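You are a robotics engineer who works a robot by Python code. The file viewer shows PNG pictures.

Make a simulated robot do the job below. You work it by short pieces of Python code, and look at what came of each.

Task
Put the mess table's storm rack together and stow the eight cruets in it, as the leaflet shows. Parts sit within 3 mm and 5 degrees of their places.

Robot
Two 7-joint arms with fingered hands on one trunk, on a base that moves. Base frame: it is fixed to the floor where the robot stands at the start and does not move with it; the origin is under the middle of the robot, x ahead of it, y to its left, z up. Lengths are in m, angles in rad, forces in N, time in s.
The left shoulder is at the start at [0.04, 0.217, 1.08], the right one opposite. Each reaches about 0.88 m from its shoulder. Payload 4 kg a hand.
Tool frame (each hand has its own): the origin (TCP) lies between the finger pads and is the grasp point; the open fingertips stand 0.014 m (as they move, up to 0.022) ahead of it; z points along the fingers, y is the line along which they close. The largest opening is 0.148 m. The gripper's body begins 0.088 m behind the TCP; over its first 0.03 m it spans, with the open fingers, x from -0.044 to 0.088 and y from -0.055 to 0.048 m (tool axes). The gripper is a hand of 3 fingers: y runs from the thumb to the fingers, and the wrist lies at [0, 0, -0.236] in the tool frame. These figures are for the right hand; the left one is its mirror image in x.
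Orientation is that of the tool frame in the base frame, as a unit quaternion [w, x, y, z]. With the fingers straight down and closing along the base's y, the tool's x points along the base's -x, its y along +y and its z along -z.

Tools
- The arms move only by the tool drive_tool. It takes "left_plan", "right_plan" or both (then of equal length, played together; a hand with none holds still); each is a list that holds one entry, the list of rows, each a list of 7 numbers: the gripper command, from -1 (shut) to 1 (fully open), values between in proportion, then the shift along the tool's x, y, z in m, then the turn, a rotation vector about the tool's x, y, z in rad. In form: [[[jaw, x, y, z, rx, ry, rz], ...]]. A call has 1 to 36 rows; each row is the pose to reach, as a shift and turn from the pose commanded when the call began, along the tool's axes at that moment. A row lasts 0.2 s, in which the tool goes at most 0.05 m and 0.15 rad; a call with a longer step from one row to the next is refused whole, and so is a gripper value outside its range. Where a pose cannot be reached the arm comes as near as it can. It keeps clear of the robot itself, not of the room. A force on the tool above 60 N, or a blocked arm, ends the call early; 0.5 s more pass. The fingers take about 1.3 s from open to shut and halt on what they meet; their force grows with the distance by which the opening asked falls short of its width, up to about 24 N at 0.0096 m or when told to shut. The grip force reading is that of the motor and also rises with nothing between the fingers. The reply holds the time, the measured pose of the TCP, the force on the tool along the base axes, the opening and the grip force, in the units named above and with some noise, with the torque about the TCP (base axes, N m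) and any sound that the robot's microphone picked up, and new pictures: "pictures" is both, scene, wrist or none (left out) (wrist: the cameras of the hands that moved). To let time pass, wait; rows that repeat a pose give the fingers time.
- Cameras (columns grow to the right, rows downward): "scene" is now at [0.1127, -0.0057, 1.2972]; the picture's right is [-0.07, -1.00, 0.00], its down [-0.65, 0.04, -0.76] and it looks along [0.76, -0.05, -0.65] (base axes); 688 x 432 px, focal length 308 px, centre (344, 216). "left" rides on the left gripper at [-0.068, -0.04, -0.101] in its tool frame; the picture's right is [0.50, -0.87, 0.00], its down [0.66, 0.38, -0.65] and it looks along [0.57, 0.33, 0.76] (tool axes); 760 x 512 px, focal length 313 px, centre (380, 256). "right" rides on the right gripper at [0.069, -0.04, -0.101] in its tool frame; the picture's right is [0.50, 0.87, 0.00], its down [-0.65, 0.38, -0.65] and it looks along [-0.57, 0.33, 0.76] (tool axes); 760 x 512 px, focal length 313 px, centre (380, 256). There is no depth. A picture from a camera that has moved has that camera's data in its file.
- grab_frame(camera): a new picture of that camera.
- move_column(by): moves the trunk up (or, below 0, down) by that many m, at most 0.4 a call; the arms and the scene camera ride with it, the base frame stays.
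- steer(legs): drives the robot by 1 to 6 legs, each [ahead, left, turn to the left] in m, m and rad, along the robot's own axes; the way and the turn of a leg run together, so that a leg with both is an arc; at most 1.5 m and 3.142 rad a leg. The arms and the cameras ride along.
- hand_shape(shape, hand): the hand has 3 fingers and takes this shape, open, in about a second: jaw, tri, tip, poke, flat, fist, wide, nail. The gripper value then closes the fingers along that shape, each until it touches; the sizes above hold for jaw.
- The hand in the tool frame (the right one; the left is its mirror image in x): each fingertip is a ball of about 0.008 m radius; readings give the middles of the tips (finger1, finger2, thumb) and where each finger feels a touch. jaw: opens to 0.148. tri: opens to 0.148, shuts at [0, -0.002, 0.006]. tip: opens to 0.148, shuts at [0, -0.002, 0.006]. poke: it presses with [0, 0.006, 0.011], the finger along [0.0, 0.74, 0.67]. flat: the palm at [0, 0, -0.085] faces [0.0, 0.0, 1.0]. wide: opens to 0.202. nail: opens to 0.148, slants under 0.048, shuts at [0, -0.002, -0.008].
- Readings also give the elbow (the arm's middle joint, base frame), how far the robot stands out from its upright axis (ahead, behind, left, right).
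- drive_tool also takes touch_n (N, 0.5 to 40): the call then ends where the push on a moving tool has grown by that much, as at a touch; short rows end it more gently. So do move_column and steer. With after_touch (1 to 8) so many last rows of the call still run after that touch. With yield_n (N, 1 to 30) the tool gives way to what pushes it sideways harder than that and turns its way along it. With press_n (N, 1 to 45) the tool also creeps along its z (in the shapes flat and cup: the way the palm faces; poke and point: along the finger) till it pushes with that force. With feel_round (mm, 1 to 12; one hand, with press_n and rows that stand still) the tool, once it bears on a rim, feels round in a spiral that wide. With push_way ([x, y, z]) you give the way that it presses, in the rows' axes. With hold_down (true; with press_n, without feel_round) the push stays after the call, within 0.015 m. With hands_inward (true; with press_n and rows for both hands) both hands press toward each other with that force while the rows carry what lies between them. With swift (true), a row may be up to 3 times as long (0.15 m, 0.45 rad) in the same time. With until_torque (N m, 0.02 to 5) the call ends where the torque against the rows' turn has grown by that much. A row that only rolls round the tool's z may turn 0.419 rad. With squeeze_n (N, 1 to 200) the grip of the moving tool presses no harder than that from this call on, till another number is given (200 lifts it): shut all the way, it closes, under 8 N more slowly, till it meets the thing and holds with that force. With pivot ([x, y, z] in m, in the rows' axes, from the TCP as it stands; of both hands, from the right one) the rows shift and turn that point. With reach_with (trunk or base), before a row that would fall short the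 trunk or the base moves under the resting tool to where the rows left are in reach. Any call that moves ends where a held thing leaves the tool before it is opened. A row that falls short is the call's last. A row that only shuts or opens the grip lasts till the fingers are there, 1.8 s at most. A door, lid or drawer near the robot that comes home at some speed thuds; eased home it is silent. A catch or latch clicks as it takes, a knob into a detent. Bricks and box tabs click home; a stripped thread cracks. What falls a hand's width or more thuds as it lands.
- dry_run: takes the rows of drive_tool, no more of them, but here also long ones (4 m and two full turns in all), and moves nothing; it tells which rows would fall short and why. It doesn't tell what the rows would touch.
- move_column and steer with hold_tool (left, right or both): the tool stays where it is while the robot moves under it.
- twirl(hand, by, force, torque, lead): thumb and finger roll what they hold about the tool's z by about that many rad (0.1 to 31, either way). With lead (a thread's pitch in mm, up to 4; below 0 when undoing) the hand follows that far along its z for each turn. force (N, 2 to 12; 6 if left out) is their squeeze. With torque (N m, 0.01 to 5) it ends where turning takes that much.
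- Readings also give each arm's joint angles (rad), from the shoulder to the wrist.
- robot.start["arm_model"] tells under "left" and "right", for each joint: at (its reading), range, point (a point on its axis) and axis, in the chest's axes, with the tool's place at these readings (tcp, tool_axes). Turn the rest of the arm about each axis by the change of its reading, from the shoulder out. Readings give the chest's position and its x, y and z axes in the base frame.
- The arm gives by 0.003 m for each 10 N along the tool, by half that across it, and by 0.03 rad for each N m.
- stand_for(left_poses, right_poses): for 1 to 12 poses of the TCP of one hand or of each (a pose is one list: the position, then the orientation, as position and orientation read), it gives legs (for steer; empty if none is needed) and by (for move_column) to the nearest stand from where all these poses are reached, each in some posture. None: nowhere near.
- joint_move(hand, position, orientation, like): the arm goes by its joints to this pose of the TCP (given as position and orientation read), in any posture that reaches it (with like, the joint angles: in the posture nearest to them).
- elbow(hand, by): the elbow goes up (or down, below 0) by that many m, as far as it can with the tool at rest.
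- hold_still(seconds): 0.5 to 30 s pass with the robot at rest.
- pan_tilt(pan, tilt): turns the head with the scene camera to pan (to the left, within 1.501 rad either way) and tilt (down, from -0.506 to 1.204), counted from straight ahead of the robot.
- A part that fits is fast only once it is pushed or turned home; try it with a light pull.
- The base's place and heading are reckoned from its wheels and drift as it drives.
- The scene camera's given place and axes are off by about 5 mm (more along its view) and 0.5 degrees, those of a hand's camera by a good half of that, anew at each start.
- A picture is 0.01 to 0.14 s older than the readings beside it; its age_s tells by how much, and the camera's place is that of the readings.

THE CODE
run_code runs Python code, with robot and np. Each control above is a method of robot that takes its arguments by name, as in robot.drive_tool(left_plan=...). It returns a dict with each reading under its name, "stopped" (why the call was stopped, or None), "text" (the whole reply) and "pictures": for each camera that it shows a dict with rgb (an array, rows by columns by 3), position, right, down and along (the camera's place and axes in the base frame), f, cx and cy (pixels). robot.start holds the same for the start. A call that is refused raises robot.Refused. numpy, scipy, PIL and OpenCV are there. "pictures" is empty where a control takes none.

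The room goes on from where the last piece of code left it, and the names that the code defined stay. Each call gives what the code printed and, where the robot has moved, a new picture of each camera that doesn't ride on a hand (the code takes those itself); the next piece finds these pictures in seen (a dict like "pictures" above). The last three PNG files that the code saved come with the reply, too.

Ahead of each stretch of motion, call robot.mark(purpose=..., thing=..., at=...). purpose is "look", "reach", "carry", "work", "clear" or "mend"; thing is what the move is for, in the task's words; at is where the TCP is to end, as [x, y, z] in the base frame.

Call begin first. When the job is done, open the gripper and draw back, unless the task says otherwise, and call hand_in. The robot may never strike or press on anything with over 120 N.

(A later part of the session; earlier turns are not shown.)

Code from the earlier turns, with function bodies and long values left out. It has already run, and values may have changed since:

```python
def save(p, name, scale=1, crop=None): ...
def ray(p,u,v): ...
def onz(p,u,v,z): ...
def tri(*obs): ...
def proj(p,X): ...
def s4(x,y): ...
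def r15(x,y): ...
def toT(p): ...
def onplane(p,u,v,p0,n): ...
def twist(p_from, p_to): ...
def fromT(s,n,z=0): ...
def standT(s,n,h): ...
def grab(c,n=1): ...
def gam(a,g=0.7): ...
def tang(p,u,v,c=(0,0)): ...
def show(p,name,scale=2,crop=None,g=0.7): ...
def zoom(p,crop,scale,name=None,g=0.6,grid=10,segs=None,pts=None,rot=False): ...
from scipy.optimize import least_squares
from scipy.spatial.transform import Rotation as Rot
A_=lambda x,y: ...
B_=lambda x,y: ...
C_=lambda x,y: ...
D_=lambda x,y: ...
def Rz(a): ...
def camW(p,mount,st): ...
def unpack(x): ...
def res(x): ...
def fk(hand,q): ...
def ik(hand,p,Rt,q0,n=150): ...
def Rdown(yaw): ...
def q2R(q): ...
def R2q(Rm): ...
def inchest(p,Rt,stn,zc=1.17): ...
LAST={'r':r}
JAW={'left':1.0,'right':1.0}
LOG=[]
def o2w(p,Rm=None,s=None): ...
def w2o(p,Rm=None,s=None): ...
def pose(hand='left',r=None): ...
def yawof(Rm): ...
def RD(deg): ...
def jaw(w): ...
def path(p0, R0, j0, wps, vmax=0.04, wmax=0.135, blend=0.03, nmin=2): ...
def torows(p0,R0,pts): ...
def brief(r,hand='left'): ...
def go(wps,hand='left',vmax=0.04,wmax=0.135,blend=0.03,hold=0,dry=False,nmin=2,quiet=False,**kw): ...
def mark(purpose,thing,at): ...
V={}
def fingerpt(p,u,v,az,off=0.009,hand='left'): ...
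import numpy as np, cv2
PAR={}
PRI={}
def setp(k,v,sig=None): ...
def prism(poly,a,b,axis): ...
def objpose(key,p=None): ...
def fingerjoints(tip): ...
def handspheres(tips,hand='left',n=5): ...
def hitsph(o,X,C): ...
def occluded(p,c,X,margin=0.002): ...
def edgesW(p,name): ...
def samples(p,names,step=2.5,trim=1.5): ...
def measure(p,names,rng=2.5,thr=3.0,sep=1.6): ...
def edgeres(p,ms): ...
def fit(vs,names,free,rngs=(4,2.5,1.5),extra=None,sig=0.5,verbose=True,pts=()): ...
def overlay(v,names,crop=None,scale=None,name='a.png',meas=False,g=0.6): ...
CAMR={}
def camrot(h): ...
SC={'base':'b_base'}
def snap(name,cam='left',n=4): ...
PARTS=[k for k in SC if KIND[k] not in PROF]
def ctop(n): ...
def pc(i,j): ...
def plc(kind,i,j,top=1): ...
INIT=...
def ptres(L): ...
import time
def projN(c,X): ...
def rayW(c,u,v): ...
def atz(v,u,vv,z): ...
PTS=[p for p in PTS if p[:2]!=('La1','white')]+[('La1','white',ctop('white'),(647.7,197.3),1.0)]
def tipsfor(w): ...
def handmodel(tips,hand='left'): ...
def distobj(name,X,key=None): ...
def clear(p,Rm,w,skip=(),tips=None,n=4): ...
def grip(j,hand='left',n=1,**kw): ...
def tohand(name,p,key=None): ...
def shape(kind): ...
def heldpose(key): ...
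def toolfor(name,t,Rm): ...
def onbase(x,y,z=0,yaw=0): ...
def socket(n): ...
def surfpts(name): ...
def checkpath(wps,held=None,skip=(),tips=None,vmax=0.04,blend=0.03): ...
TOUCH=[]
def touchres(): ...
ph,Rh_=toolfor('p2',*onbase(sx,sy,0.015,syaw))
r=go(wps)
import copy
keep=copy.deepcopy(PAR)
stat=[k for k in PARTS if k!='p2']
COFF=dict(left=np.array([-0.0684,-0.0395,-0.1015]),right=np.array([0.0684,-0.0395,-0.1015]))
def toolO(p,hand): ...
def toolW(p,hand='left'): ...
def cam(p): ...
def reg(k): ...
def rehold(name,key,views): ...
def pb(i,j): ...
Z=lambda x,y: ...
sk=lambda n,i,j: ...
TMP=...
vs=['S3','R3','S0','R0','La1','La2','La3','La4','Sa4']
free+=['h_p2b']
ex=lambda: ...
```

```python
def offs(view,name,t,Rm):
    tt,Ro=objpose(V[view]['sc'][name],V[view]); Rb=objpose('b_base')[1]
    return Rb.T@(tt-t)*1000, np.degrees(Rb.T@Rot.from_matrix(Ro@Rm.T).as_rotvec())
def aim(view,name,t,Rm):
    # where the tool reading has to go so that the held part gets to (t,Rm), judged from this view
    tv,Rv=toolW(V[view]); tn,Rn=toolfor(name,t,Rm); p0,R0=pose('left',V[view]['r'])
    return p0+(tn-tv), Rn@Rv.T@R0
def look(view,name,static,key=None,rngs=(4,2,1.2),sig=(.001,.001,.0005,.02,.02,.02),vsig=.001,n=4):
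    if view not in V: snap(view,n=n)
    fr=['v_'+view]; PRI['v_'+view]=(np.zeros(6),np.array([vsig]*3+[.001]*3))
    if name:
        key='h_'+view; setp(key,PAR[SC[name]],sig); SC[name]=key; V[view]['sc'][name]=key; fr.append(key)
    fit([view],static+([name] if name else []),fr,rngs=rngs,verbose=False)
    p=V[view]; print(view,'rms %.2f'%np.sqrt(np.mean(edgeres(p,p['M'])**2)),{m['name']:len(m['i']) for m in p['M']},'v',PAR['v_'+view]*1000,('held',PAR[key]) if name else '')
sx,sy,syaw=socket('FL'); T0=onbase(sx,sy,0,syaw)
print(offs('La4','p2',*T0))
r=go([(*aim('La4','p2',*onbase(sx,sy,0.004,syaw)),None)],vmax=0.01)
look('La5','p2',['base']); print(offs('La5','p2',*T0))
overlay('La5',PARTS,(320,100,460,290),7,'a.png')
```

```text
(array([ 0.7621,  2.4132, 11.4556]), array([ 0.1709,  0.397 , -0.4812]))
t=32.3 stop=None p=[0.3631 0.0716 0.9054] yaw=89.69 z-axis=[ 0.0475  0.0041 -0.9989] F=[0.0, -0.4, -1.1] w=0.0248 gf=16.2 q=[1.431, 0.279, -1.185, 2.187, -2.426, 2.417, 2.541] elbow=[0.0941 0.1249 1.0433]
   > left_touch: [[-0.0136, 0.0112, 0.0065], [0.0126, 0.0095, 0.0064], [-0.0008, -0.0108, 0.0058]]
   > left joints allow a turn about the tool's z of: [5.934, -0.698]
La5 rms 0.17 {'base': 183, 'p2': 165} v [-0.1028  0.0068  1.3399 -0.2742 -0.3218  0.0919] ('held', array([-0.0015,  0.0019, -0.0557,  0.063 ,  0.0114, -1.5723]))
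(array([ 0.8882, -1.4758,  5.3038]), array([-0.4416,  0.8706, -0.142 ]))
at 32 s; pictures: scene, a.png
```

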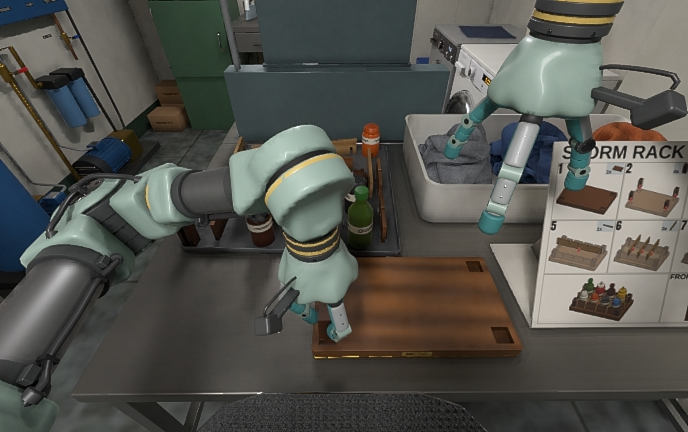

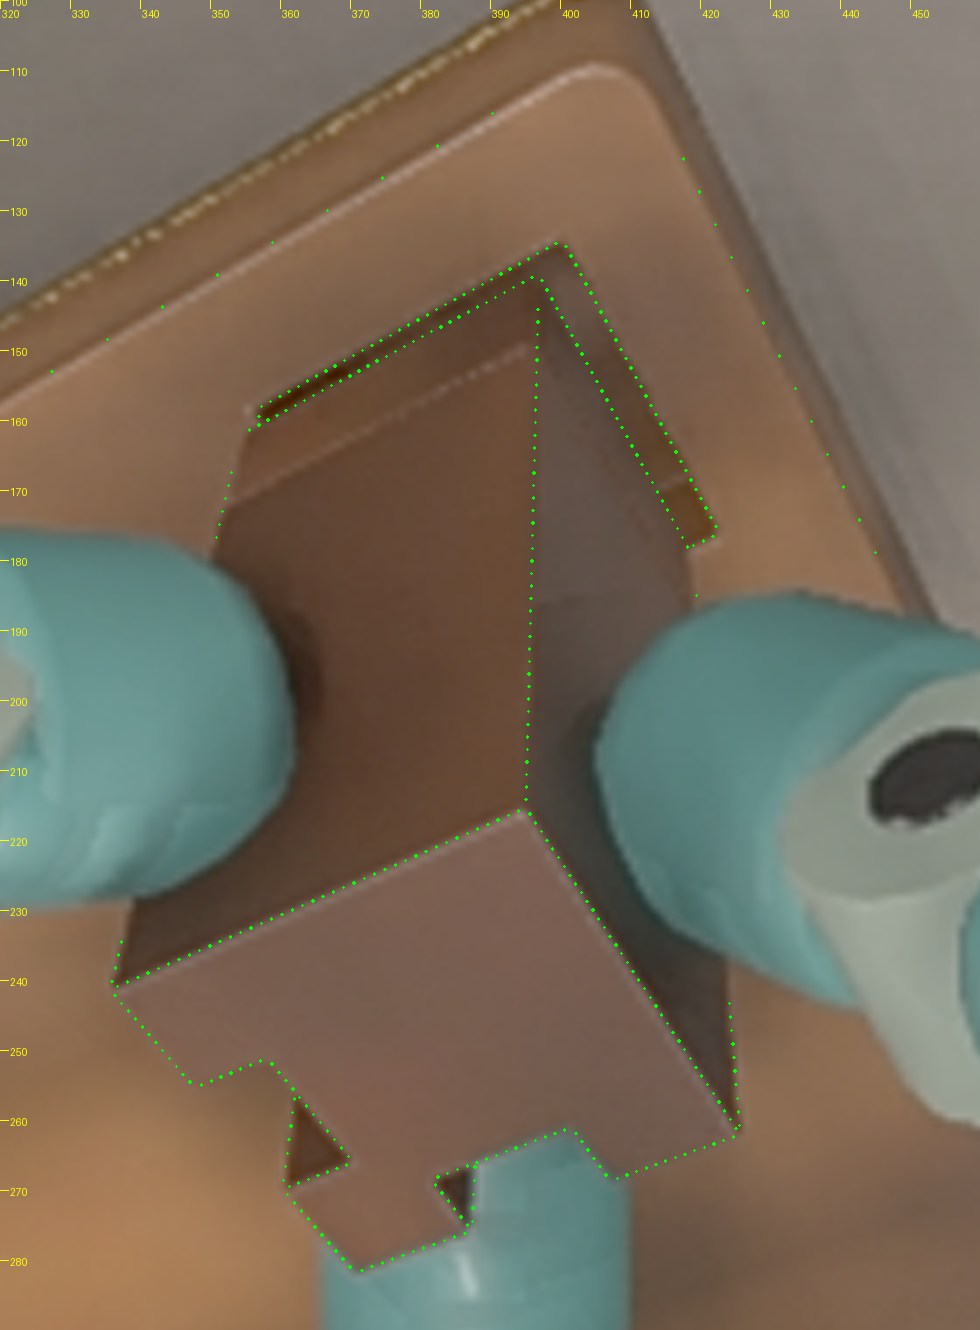

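```python
pa,Ra=aim('La5','p2',*onbase(sx,sy,0.0015,syaw))
r=go([(pa,Ra,None)],vmax=0.01,touch_n=3)
look('La6','p2',['base']); print(offs('La6','p2',*T0),r['left_fingertips'])
overlay('La6',PARTS,(320,100,460,290),7,'a.png')
```

```text
t=33.2 stop=None p=[0.3606 0.0723 0.9037] yaw=89.87 z-axis=[ 0.0601  0.014  -0.9981] F=[0.1, -0.4, -0.5] w=0.0245 gf=16.2 q=[1.419, 0.293, -1.183, 2.206, -2.44, 2.407, 2.548] elbow=[0.0918 0.1196 1.0414]
   > left_touch: [[-0.0139, 0.0107, 0.007], [0.0122, 0.009, 0.0055], [-0.0004, -0.0116, 0.0045]]
   > left joints allow a turn about the tool's z of: [5.934, -0.698]
La6 rms 0.16 {'base': 182, 'p2': 174} v [ 0.1538 -0.3948 -0.1456 -0.6592 -0.2463 -0.7941] ('held', array([-0.0016,  0.0013, -0.0558,  0.047 ,  0.0106, -1.5706]))
(array([-0.0385, -0.5561,  2.0859]), array([ 0.2981, -0.7422,  0.0246])) [[-0.0195, 0.0104, 0.0062], [0.0171, 0.0092, 0.0068], [-0.0001, -0.0177, 0.0057]]
at 33 s; pictures: scene, a.png
```

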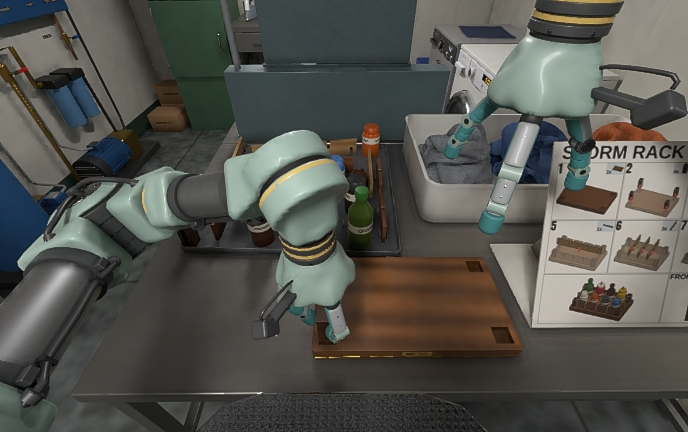

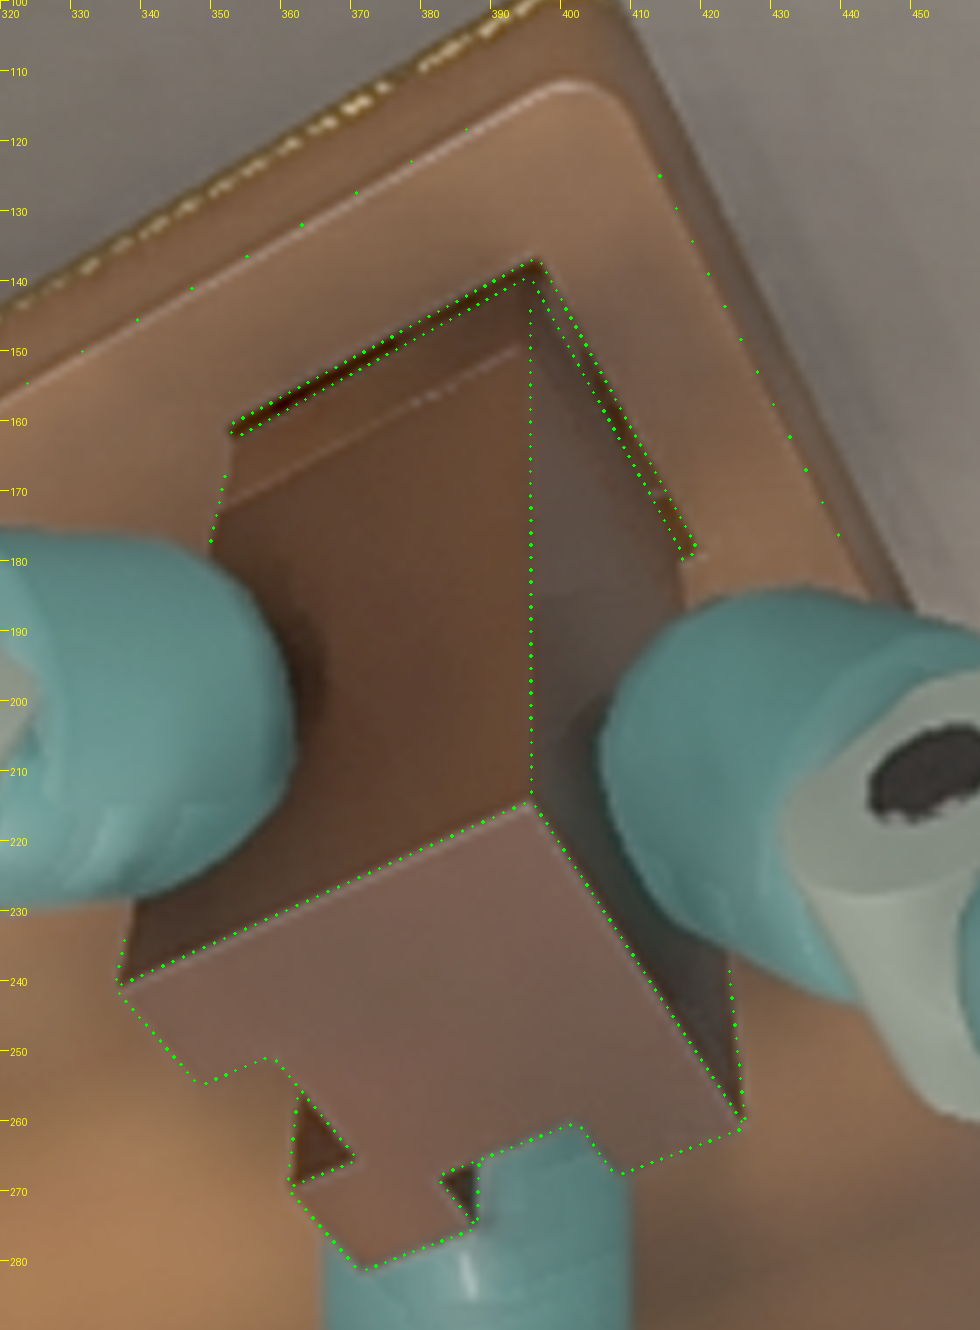

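```python
p0,R0=pose()
r=go([(p0+[0,0.0004,-0.002],None,None),(p0+[0,0.0004,-0.016],None,None)],vmax=0.004,blend=0.001,touch_n=4)
look('La7','p2',['base']); print(offs('La7','p2',*T0),r['left_fingertips'],r['left_ft_torque'])
overlay('La7',PARTS,(320,100,460,290),7,'a.png')
```

```text
t=35.5 stop=stopped in row 7 (left hand): the force on the tool changed by as much as was asked; the commanded pose now lies on the row's line, as far along as the tool got p=[0.3619 0.0724 0.8903] yaw=89.72 z-axis=[ 0.0605  0.0167 -0.998 ] F=[-1.3, 0.5, 1.3] w=0.0243 gf=16.3 q=[1.395, 0.297, -1.204, 2.21, -2.463, 2.386, 2.552] elbow=[0.0905 0.1204 1.034 ]
   > left_touch: [[-0.0142, 0.0113, 0.0057], [0.0118, 0.0089, 0.005], [-0.0001, -0.0114, 0.0045]]
   > left joints allow a turn about the tool's z of: [5.934, -0.698]
   > stopped in row 7 (left hand): the force on the tool changed by as much as was asked; the commanded pose now lies on the row's line, as far along as the tool got
La7 rms 0.15 {'base': 191, 'p2': 140} v [-0.5553  0.4646  0.0258 -0.1536  0.3613  0.1419] ('held', array([-0.0014,  0.0015, -0.0557,  0.0591,  0.0108, -1.5622]))
(array([  0.4197,   0.6681, -11.0808]), array([ 0.3399, -0.1124,  0.4229])) [[-0.0193, 0.0111, 0.0048], [0.0171, 0.0092, 0.0068], [-0.0001, -0.0177, 0.0057]] [0.0, 0.04, -0.01]
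at 35 s; pictures: scene, a.png
```

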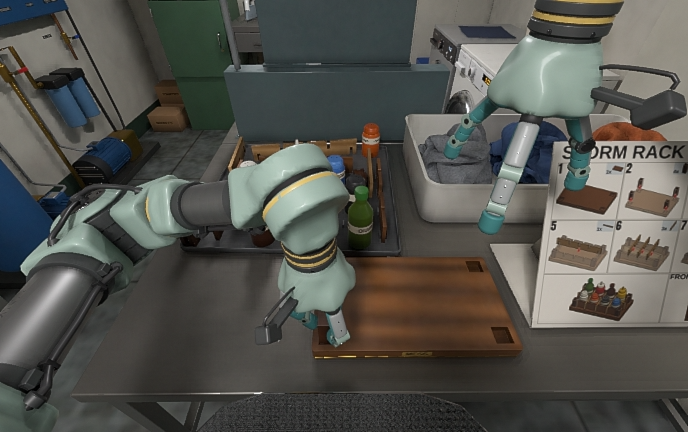

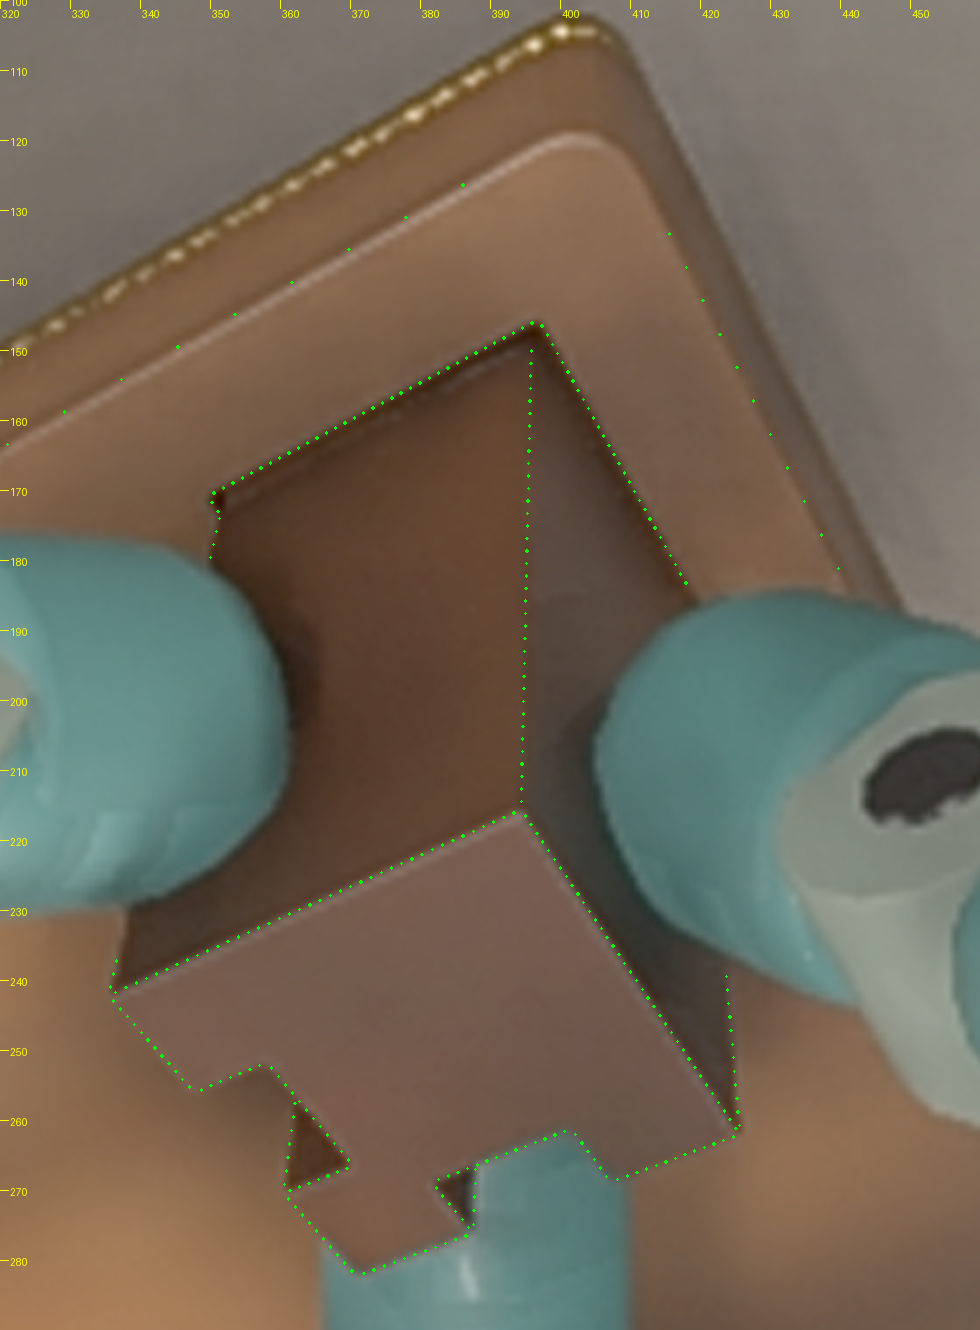

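```python
for d in (0.008,0.010,0.011,0.012,0.013,0.015):
    k=PAR['base'][4]/2
    print(d,[np.round((projN(cam(V['La4']),onbase(sx+i*k,sy+j*k,-d)[0])[0]-[310,100])*7) for i,j in ((1,-1),(-1,1))], np.round((projN(cam(V['La4']),onbase(sx+k,-sy+k,-d)[0])[0]-[430,270])*14), np.round((projN(cam(V['R3']),onbase(-sx-k,-sy+k,-d)[0])[0]-[275,105])*16))
zoom(V['La4'],(430,270,505,320),14,'a.png',g=0.4); zoom(V['R3'],(275,105,320,150),16,'b.png',g=0.5)
```

```text
0.008 [array([305., 301.]), array([750., 415.])] [398. 445.] [489. 609.]
0.01 [array([307., 291.]), array([748., 405.])] [393. 420.] [494. 598.]
0.011 [array([309., 286.]), array([748., 399.])] [390. 407.] [497. 593.]
0.012 [array([310., 281.]), array([747., 394.])] [388. 395.] [499. 588.]
0.013 [array([311., 276.]), array([746., 389.])] [385. 383.] [501. 582.]
0.015 [array([313., 267.]), array([745., 379.])] [380. 358.] [506. 572.]
at 35 s; pictures: a.png, b.png
```

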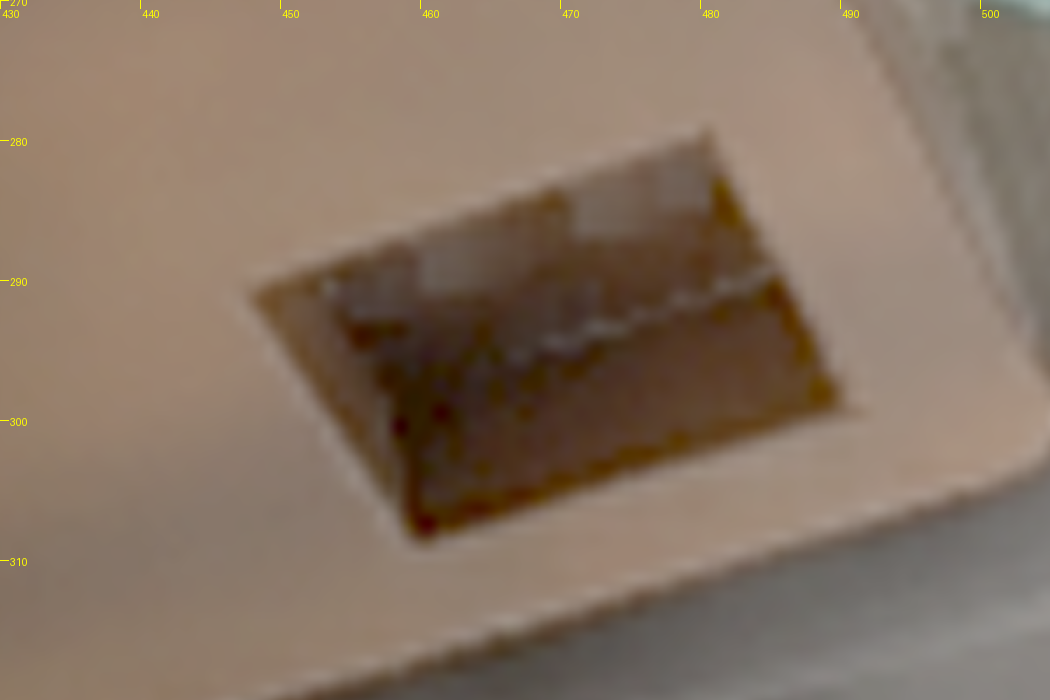

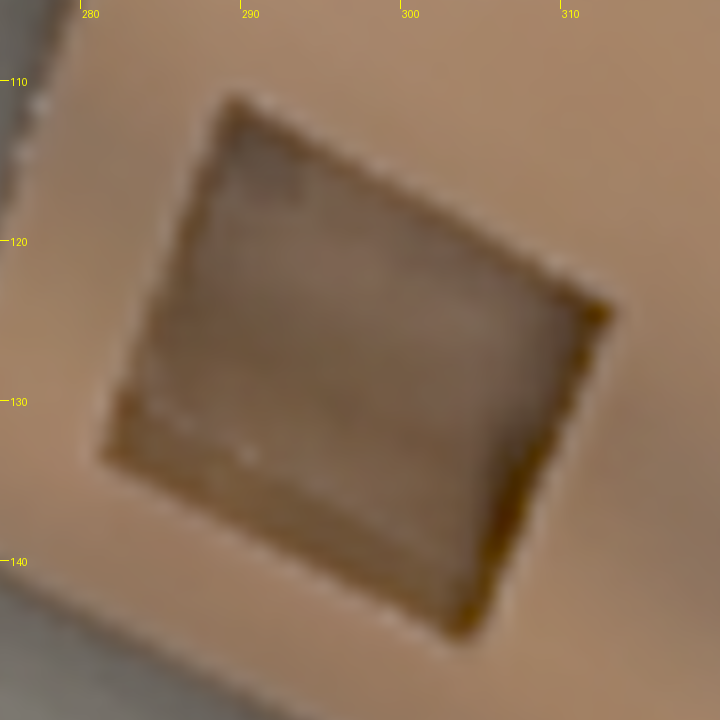

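```python
def placed(name,t,Rm,sig=(.0006,.0006,.0006,.02,.02,.02)):
    key='f_'+name; setp(key,[*t,0,0,np.arctan2(Rm[1,0],Rm[0,0])],sig); SC[name]=key
PAR['base'][5]=0.012; PRI['base'][0][5]=0.012
mark('clear','post',pose()[0]+[0,0,0.05])
r=grip(jaw(0.052))
placed('p2',*onbase(sx,sy,-0.012,syaw)); snap('La8')
x,y,a=PAR['t_p1']; Rg=RD(np.degrees(a)-180); pg=np.array([x,y,0.881])+0.003*Rg[:,1]
p0,R0=pose()
wps=[(p0+[0,0,0.06],None,None),([0.12,0.2,0.96],RD(20),None),(pg+[0,0,0.065],Rg,None),(pg,None,None)]
checkpath(wps)
mark('reach','post',pg)
r=go(wps,vmax=0.04)
look('La9',None,['p1','L1','cB','base'])
fit(['La8'],['p2','base'],['f_p2','v_La8'],rngs=(3,1.5),verbose=False); print('p2 seat',offs('La8','p2',*onbase(sx,sy,-0.012,syaw)))
t,Rt=toolW(V['La9']); print('post in tool',Rt.T@(objpose('t_p1')[0]-t))
overlay('La9',PARTS,(150,80,620,380),3,'a.png')
```

```text
t=36.7 stop=None p=[0.3627 0.0719 0.8911] yaw=89.72 z-axis=[ 0.0605  0.0167 -0.998 ] F=[0.0, 0.6, 0.1] w=0.0509 gf=0.0 q=[1.395, 0.295, -1.204, 2.21, -2.463, 2.386, 2.553] elbow=[0.0917 0.1212 1.0306]
   > left_mean force: [-0.21, 0.08, 0.45]
   > right_mean force: [0.14, -0.05, 0.0]
   > left joints allow a turn about the tool's z of: [5.934, -0.698]
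   tips [[-0.0288, 0.0176, 0.0053], [0.0287, 0.0177, 0.0051], [-0.0006, -0.0323, 0.0059]] torque [-0.03, 0.03, 0.0]
  clear ('hand', 'p2') (7.9, array([0.363, 0.072, 0.894]))
  clear ('hand', 'p1') (9.1, array([0.066, 0.291, 0.894]))
  clear ('hand', 'L1') (26.5, array([0.066, 0.291, 0.881]))
  clear ('hand', 'base') (33.0, array([0.363, 0.072, 0.894]))
  clear ('hand', 'p3') (77.5, array([0.066, 0.291, 0.881]))
  clear ('hand', 'brown') (81.2, array([0.066, 0.291, 0.881]))
t=41.4 stop=None p=[0.0642 0.292  0.8805] yaw=-4.97 z-axis=[ 0.0033 -0.0046 -1.    ] F=[-0.1, 0.7, 0.1] w=0.0512 gf=0.0 q=[1.695, 0.792, -1.667, 1.393, -2.101, 1.92, -0.101] elbow=[-0.0682  0.0425  1.1133]
   > left joints allow a turn about the tool's z of: [2.967, -3.491]
La9 rms 0.24 {'p1': 266, 'L1': 179, 'cB': 17, 'base': 34} v [-0.0522  0.9673 -0.9265  0.4753  0.5088  0.4353] 
p2 seat (array([0.2858, 0.4703, 1.1815]), array([ 0.1926, -0.001 ,  0.0928]))
post in tool [ 0.0016 -0.0017  0.055 ]
at 41 s; pictures: scene, a.png
```

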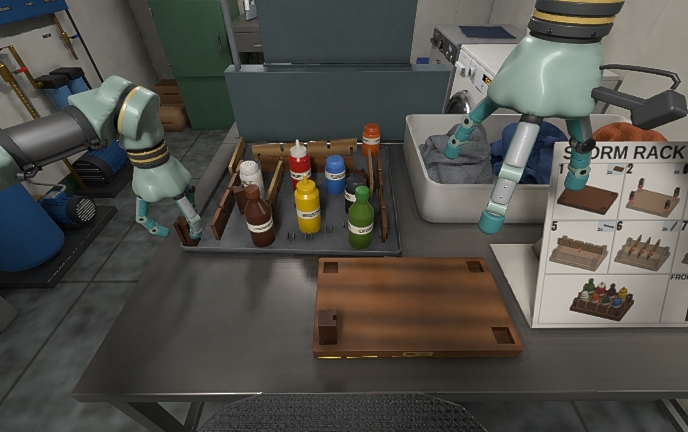

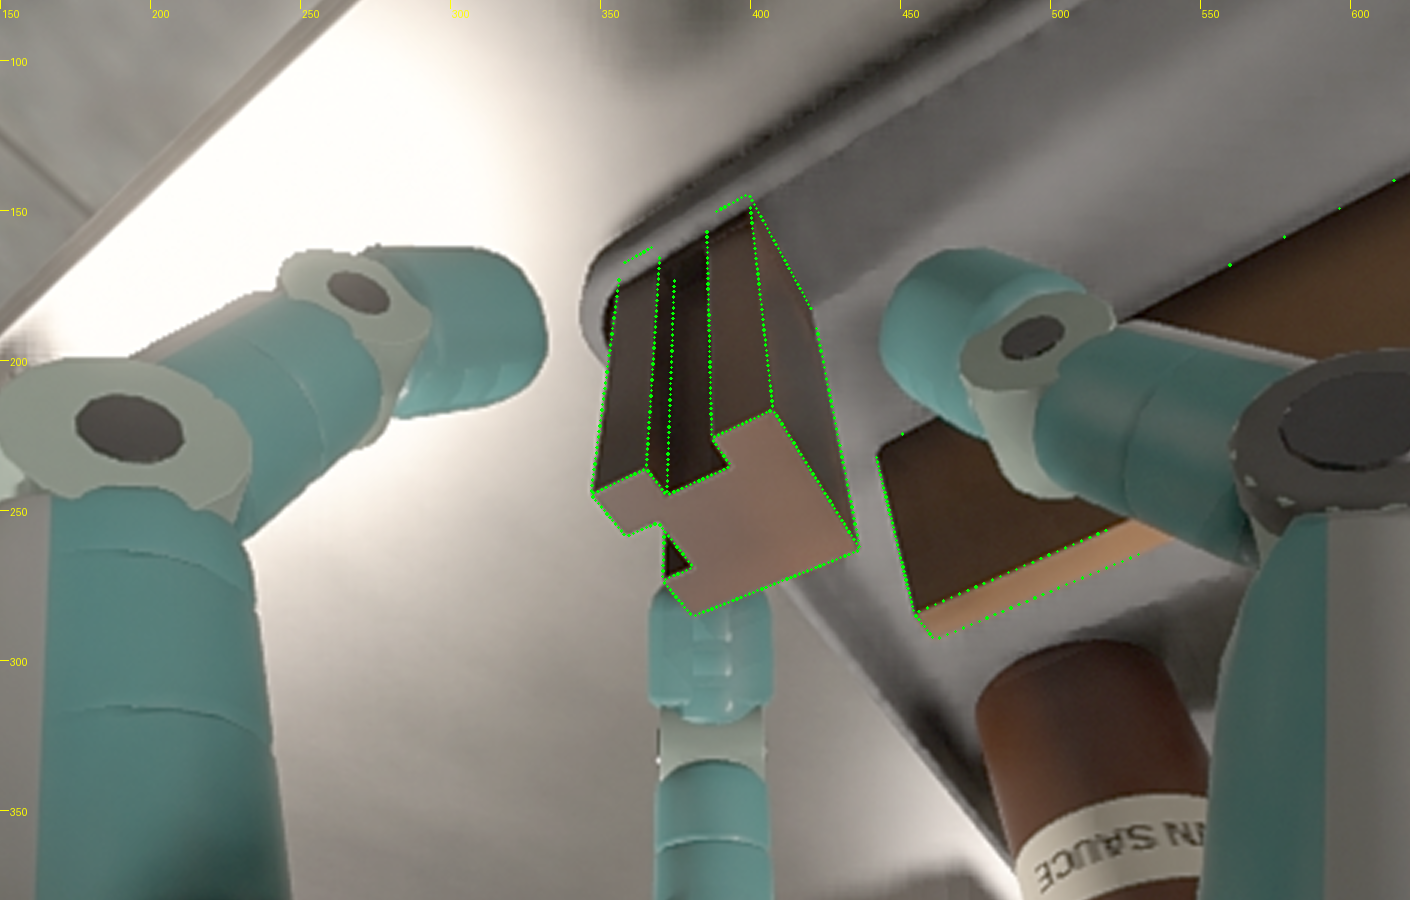

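```python
r=grip(-1,squeeze_n=16)
snap('La10'); tohand('p1',V['La10']); V['La10']['sc']=dict(SC)
look('La10','p1',['L1','base','cB'],sig=(.002,.002,.001,.05,.05,.05),rngs=(6,3,1.5))
for row in ([-1,0,0,0,0,0,0],[-1,1.0,0,0,0,0,0],[-1,0,0,-2.0,0,0,0]):
    d=robot.dry_run(left_plan=[[row]]); print(d.keys(),d['text'])
print(r['left_position'],q2R(r['left_orientation']),r['left_fingertips'])
```

```text
t=43.5 stop=None p=[0.0646 0.292  0.8804] yaw=-4.97 z-axis=[ 0.0033 -0.0046 -1.    ] F=[0.1, -0.3, 0.3] w=0.0246 gf=16.2 q=[1.695, 0.792, -1.667, 1.393, -2.101, 1.92, -0.101] elbow=[-0.0682  0.0425  1.1133]
   > left_mean force: [0.0, 0.21, -0.04]
   > left_touch: [[-0.0155, 0.0067, 0.0048], [0.0115, 0.0061, 0.0051], [0.0, -0.0058, 0.0027]]
   > right_mean force: [-0.06, 0.12, 0.14]
   > left joints allow a turn about the tool's z of: [2.967, -3.491]
   tips [[-0.0173, 0.0085, 0.0037], [0.0162, 0.0058, 0.0043], [0.0004, -0.0118, 0.002]] torque [-0.02, -0.02, 0.0]
La10 rms 0.33 {'L1': 169, 'base': 29, 'cB': 74, 'p1': 78} v [-0.0857  0.965  -0.9301  0.8247  0.2062 -0.2174] ('held', array([ 0.0007,  0.001 , -0.0567, -0.034 ,  0.0124,  3.1318]))
dict_keys(['stopped', 'text', 'every row is in reach', 'left fingertips at the last pose, as now bent (base frame)', 'pictures']) every row is in reach
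left fingertips at the last pose, as now bent (base frame): [[0.624, -0.165, 0.874], [0.657, -0.158, 0.874], [0.639, -0.143, 0.876]]
dict_keys(['stopped', 'text', 'left hand would fall short', 'left fingertips at the last pose, as now bent (base frame)', 'pictures']) left hand would fall short: row 1 (row 1: the arm would meet the other arm; short by 0.55 m and 0.0 rad; no clear posture reaches the last pose from here; it does with the base 0.0 m ahead and -0.6 to the left; with reach_with the robot looks for a place from which the rows are in reach)
left fingertips at the last pose, as now bent (base frame): [[1.612, -0.011, 0.878], [1.645, -0.004, 0.878], [1.627, 0.011, 0.88]]
Traceback (most recent call last):
  File "code33", line 6, in <module>
    d=robot.dry_run(left_plan=[[row]]); print(d.keys(),d['text'])
Refused: -2.0 is not a number from -1.5 to 1.5
at 43 s; pictures: scene
```

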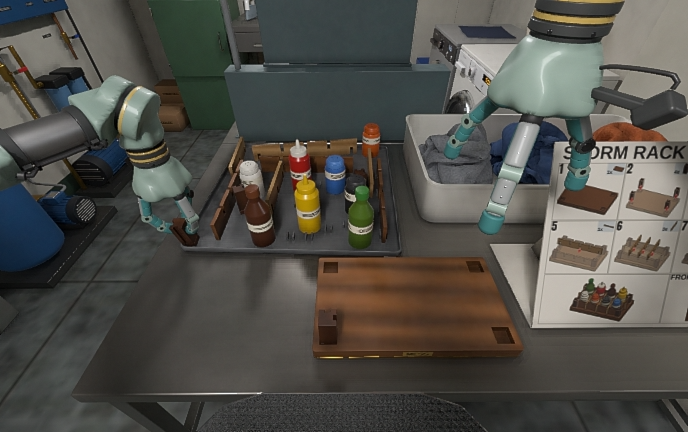

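```python
overlay('La10',PARTS,(280,100,520,330),5,'a.png'); zoom(grab('scene',4),(150,190,230,260),12,'b.png')
print(r['left_position'],q2R(r['left_orientation']),r['left_fingertips'])
```

```text
[0.6402, -0.1541, 0.8804] [[ 0.9881  0.1535  0.0043]
 [ 0.1536 -0.9881 -0.0037]
 [ 0.0037  0.0043 -1.    ]] [[-0.0173, 0.0085, 0.0037], [0.0162, 0.0058, 0.0043], [0.0004, -0.0118, 0.002]]
at 43 s; pictures: a.png, b.png
```

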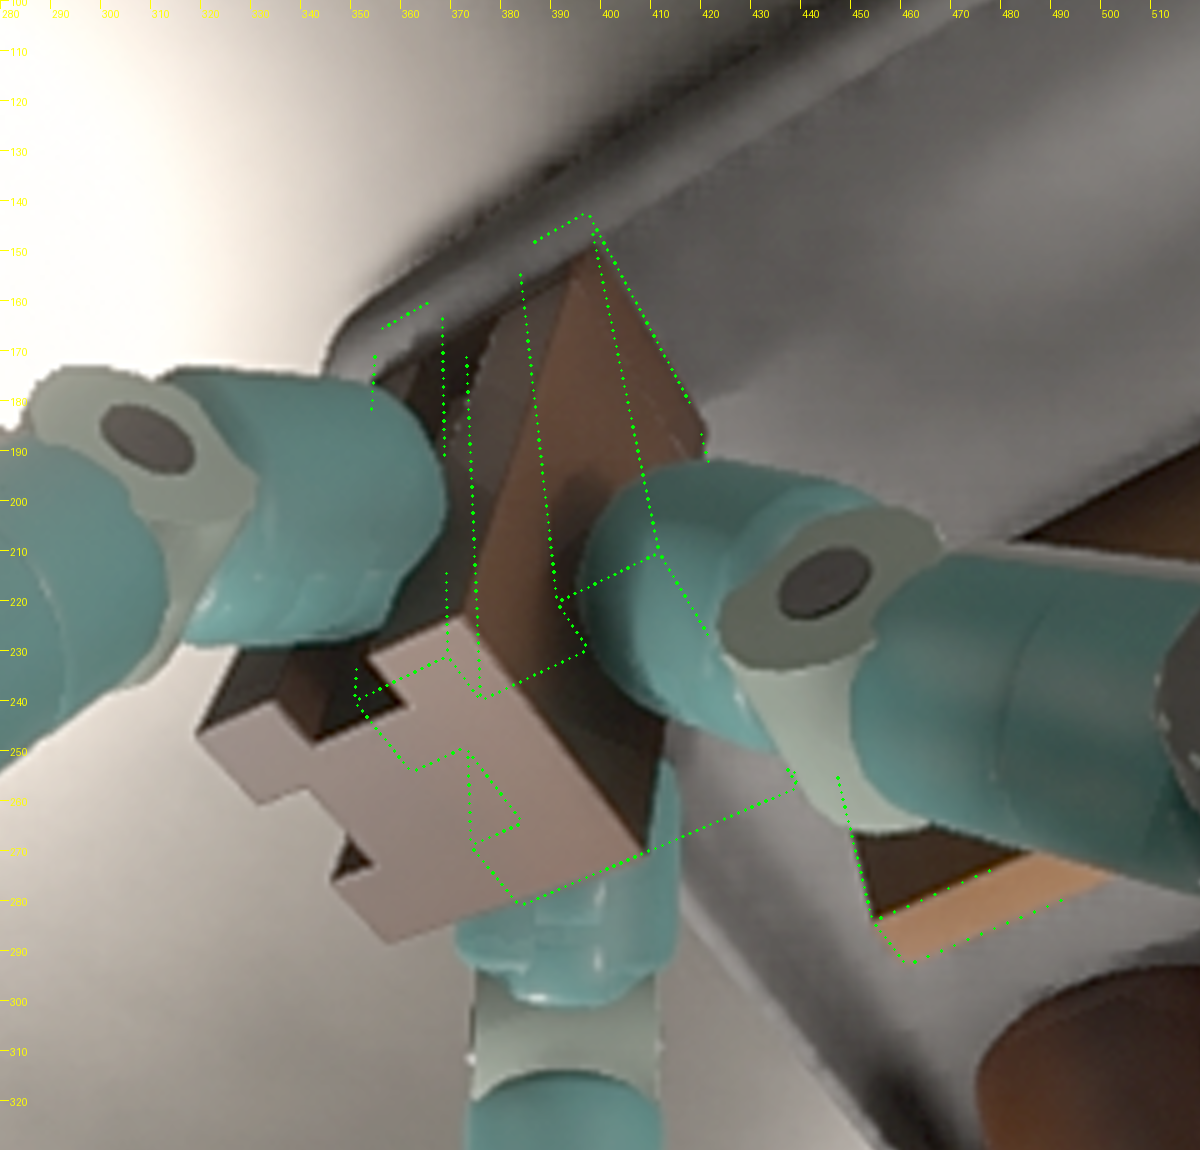

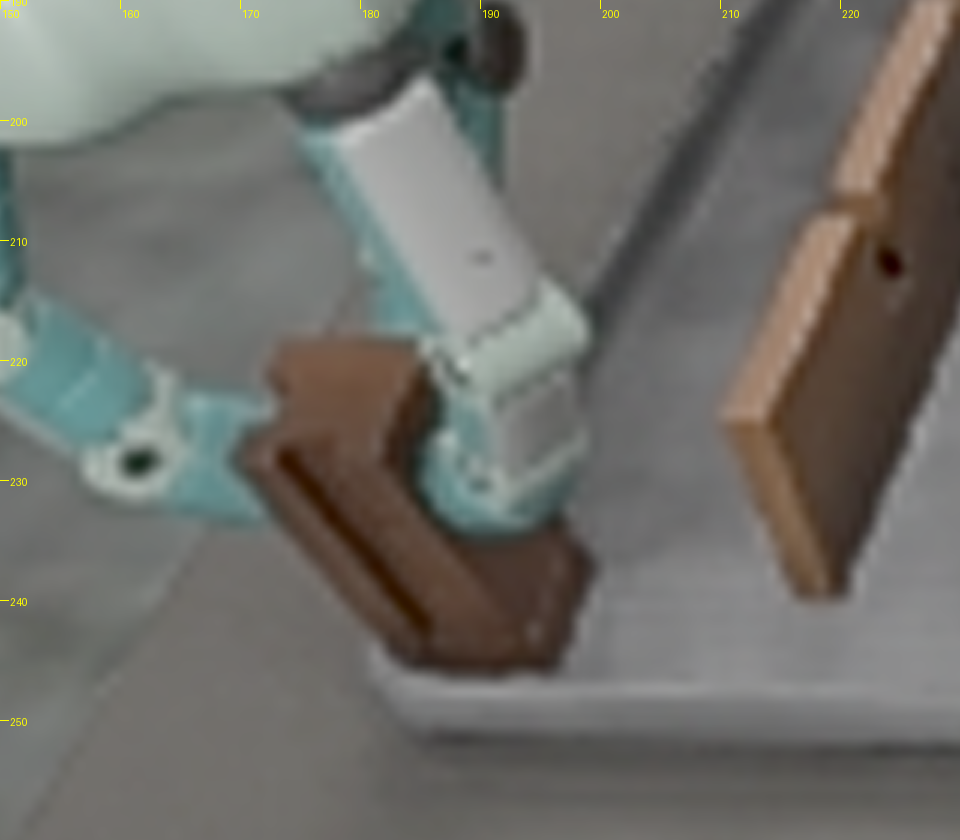

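```python
def cmdpose(hand='left'):
    key=hand+' fingertips at the last pose, as now bent (base frame)'; cols=[]; mids=[]
    for i in (0,1):
        e=[]
        for s in (1.5,-1.5):
            row=[JAW[hand],0,0,0,0,0,0]; row[1+i]=s; e.append(np.mean(robot.dry_run(**{hand+'_plan':[[row]]})[key],0))
        cols.append((e[0]-e[1])/3); mids.append((e[0]+e[1])/2)
    u,_,vt=np.linalg.svd(np.c_[cols[0],cols[1],np.cross(*cols)]); Rc=u@vt
    return o2w(np.mean(mids,0)-Rc@np.mean(LAST['r'][hand+'_fingertips'],0),Rc)
t0=time.time(); pc_,Rc_=cmdpose(); print(time.time()-t0,pc_,Rc_[:,2],yawof(Rc_)); print(pose()[0],pose()[1][:,2],yawof(pose()[1]))
Z=lambda x,y:(280+x/5,100+y/5)
T1=[('La10','p1',pc(1,-1),Z(463,616),.5),('La10','p1',pc(1,1),Z(197,735),.5),('La10','p1',pc(-1,-1),Z(647,852),.5),('La10','p1',pc(-1,1),Z(390,944),.5),('La10','p1',pb(-1,-1),Z(708,432),1)]
def solvepts(keys,L):
    sz=np.r_[0,np.cumsum([PAR[k].size for k in keys])]
    def f(x):
        for k,a,b in zip(keys,sz,sz[1:]): PAR[k]=x[a:b].copy()
        return ptres(L)
    s=least_squares(f,np.concatenate([PAR[k] for k in keys]),x_scale=0.01); f(s.x); return np.round(s.fun,1)
print(solvepts(['h_La10'],T1),PAR['h_La10'])
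look('La10','p1',['L1','base','cB'],sig=(.002,.002,.001,.05,.05,.05),rngs=(2,1.5))
overlay('La10',PARTS,(280,100,520,330),5,'a.png')
```

```text
5.993655681610107 [0.0642 0.2919 0.8781] [ 0.0034 -0.001  -1.    ] -4.946013874242995
[0.0646 0.292  0.8804] [ 0.0033 -0.0046 -1.    ] -4.965218588177158
[-0.2 -0.5  0.1  0.5  0.2  0.8  0.  -0.8 -0.2  0.1] [ 0.0018  0.0013 -0.0533  0.1604 -0.0611  3.2058]
La10 rms 0.26 {'L1': 169, 'base': 29, 'cB': 74, 'p1': 197} v [-0.0861  0.9643 -0.9298  0.8265  0.2082 -0.2156] ('held', array([ 0.001 ,  0.002 , -0.0521,  0.167 , -0.0605,  3.2021]))
at 43 s; pictures: scene, a.png
```

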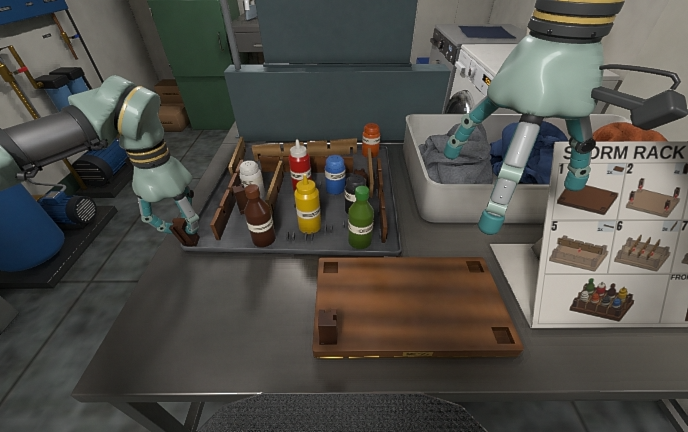

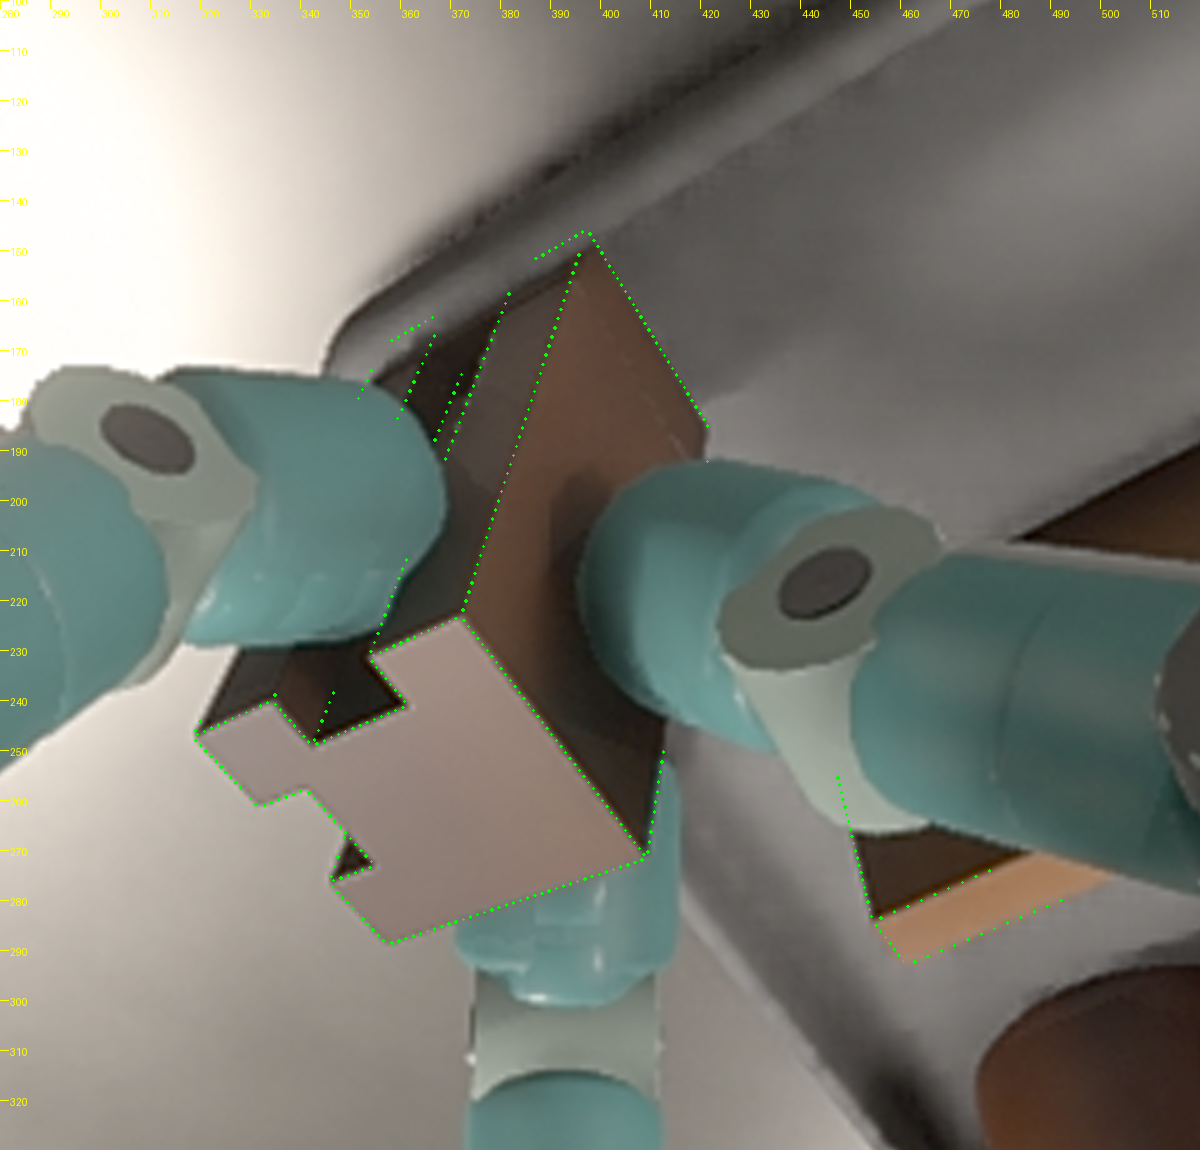

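```python
CMD={'left':(pc_,Rc_),'right':None}
def getcmd(hand='left'):
    if CMD[hand] is None: CMD[hand]=cmdpose(hand)
    return CMD[hand]
def go(wps,hand='left',vmax=0.04,wmax=0.135,blend=0.03,hold=0,dry=False,nmin=2,quiet=False,rel=False,**kw):
    pm,Rm=pose(hand)
    if rel: p0,R0=pm,Rm
    else: p0,R0=getcmd(hand)
    pts=path(p0,R0,JAW[hand],wps,vmax,wmax,blend,nmin); pts+=[pts[-1]]*hold
    rows=torows(p0,R0,pts)
    if dry:
        rr=robot.dry_run(**{hand+'_plan':[rows]}); print(len(rows),'rows:',rr['text'].split('\nleft fingertips')[0]); return pts
    rr=robot.drive_tool(**{hand+'_plan':[rows]},**kw); LAST['r']=rr; JAW[hand]=pts[-1][2]; LOG.append(rr)
    if rr['stopped'] or 'short' in rr['text'] or any(k in kw for k in('press_n','yield_n','feel_round','reach_with')) or CMD[hand] is None: CMD[hand]=None
    else:
        c,Rc=CMD[hand]; CMD[hand]=(c+Rc@np.array(rows[-1][1:4]),Rc@Rot.from_rotvec(rows[-1][4:]).as_matrix())
    if not quiet: brief(rr,hand)
    return rr
sx,sy,syaw=socket('BL'); T0=onbase(sx,sy,0,syaw); ph,Rh_=toolfor('p1',*onbase(sx,sy,0.008,syaw)); p0,R0=getcmd()
wps=[(p0+[0,0,0.07],None,None),([0.14,0.19,0.955],RD(35),None),(ph+[-0.01,-0.01,0.04],Rh_,None),(ph,None,None)]
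checkpath(wps,'p1'); _=go(wps,dry=True); print(ph,yawof(Rh_),Rh_[:,2])
```

```text
  clear ('p1', 'base') (8.0, array([0.357, 0.211, 0.905]))
  clear ('hand', 'L1') (25.6, array([0.065, 0.292, 0.883]))
  clear ('p1', 'L1') (35.5, array([0.065, 0.292, 0.883]))
  clear ('hand', 'green') (39.7, array([0.357, 0.211, 0.905]))
  clear ('hand', 'base') (46.4, array([0.357, 0.211, 0.905]))
  clear ('hand', 'brown') (62.9, array([0.261, 0.196, 0.949]))
17 rows: every row is in reach
[0.3569 0.2105 0.9053] 86.00738926865556 [ 0.1619 -0.0708 -0.9843]
at 43 s; pictures: scene
```

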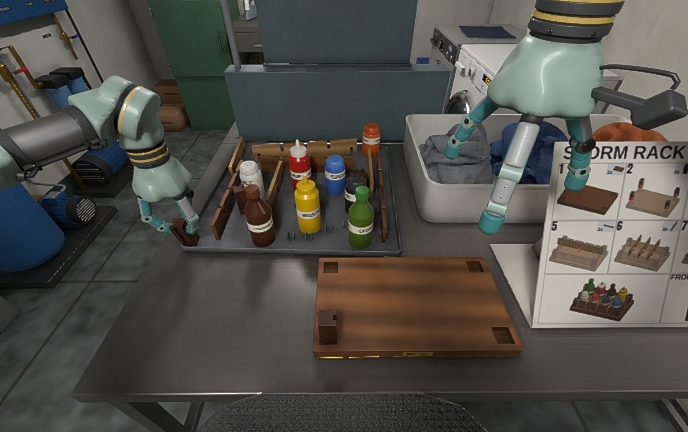

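```python
wps[-1]=(ph+[0,0,0.002],None,None)
mark('carry','post',ph-[0,0,0.02])
r=go(wps); print(r['left_fingertips'])
look('La11','p1',['base','L1','cB','S1'],sig=(.002,.002,.001,.05,.05,.05),rngs=(6,3,2,1.2)); print(offs('La11','p1',*T0))
overlay('La11',PARTS,(280,80,520,330),5,'a.png')
```

```text
t=48.1 stop=None p=[0.3569 0.212  0.9095] yaw=85.84 z-axis=[ 0.164  -0.0725 -0.9838] F=[0.1, 0.4, -0.9] w=0.0233 gf=16.2 q=[1.447, 0.342, -1.204, 1.653, -2.328, 2.196, 2.042] elbow=[0.0744 0.1189 1.0544]
   > left_touch: [[-0.0159, 0.0081, 0.0048], [0.0106, 0.0078, 0.0051], [-0.0004, -0.0066, 0.0034]]
   > left joints allow a turn about the tool's z of: [5.236, -1.222]
[[-0.0181, 0.0093, 0.0036], [0.0156, 0.0071, 0.0041], [0.0007, -0.0133, 0.0031]]
La11 rms 0.20 {'base': 116, 'cB': 139, 'S1': 58, 'p1': 199} v [ 1.4997 -1.4946 -1.5433 -0.1093  0.5809 -0.1037] ('held', array([ 0.0001, -0.001 , -0.0525,  0.117 , -0.0483,  3.2079]))
(array([ 4.6424, -1.1285, 10.7919]), array([-0.9171, -2.9484,  0.2473]))
at 48 s; pictures: scene, a.png
```

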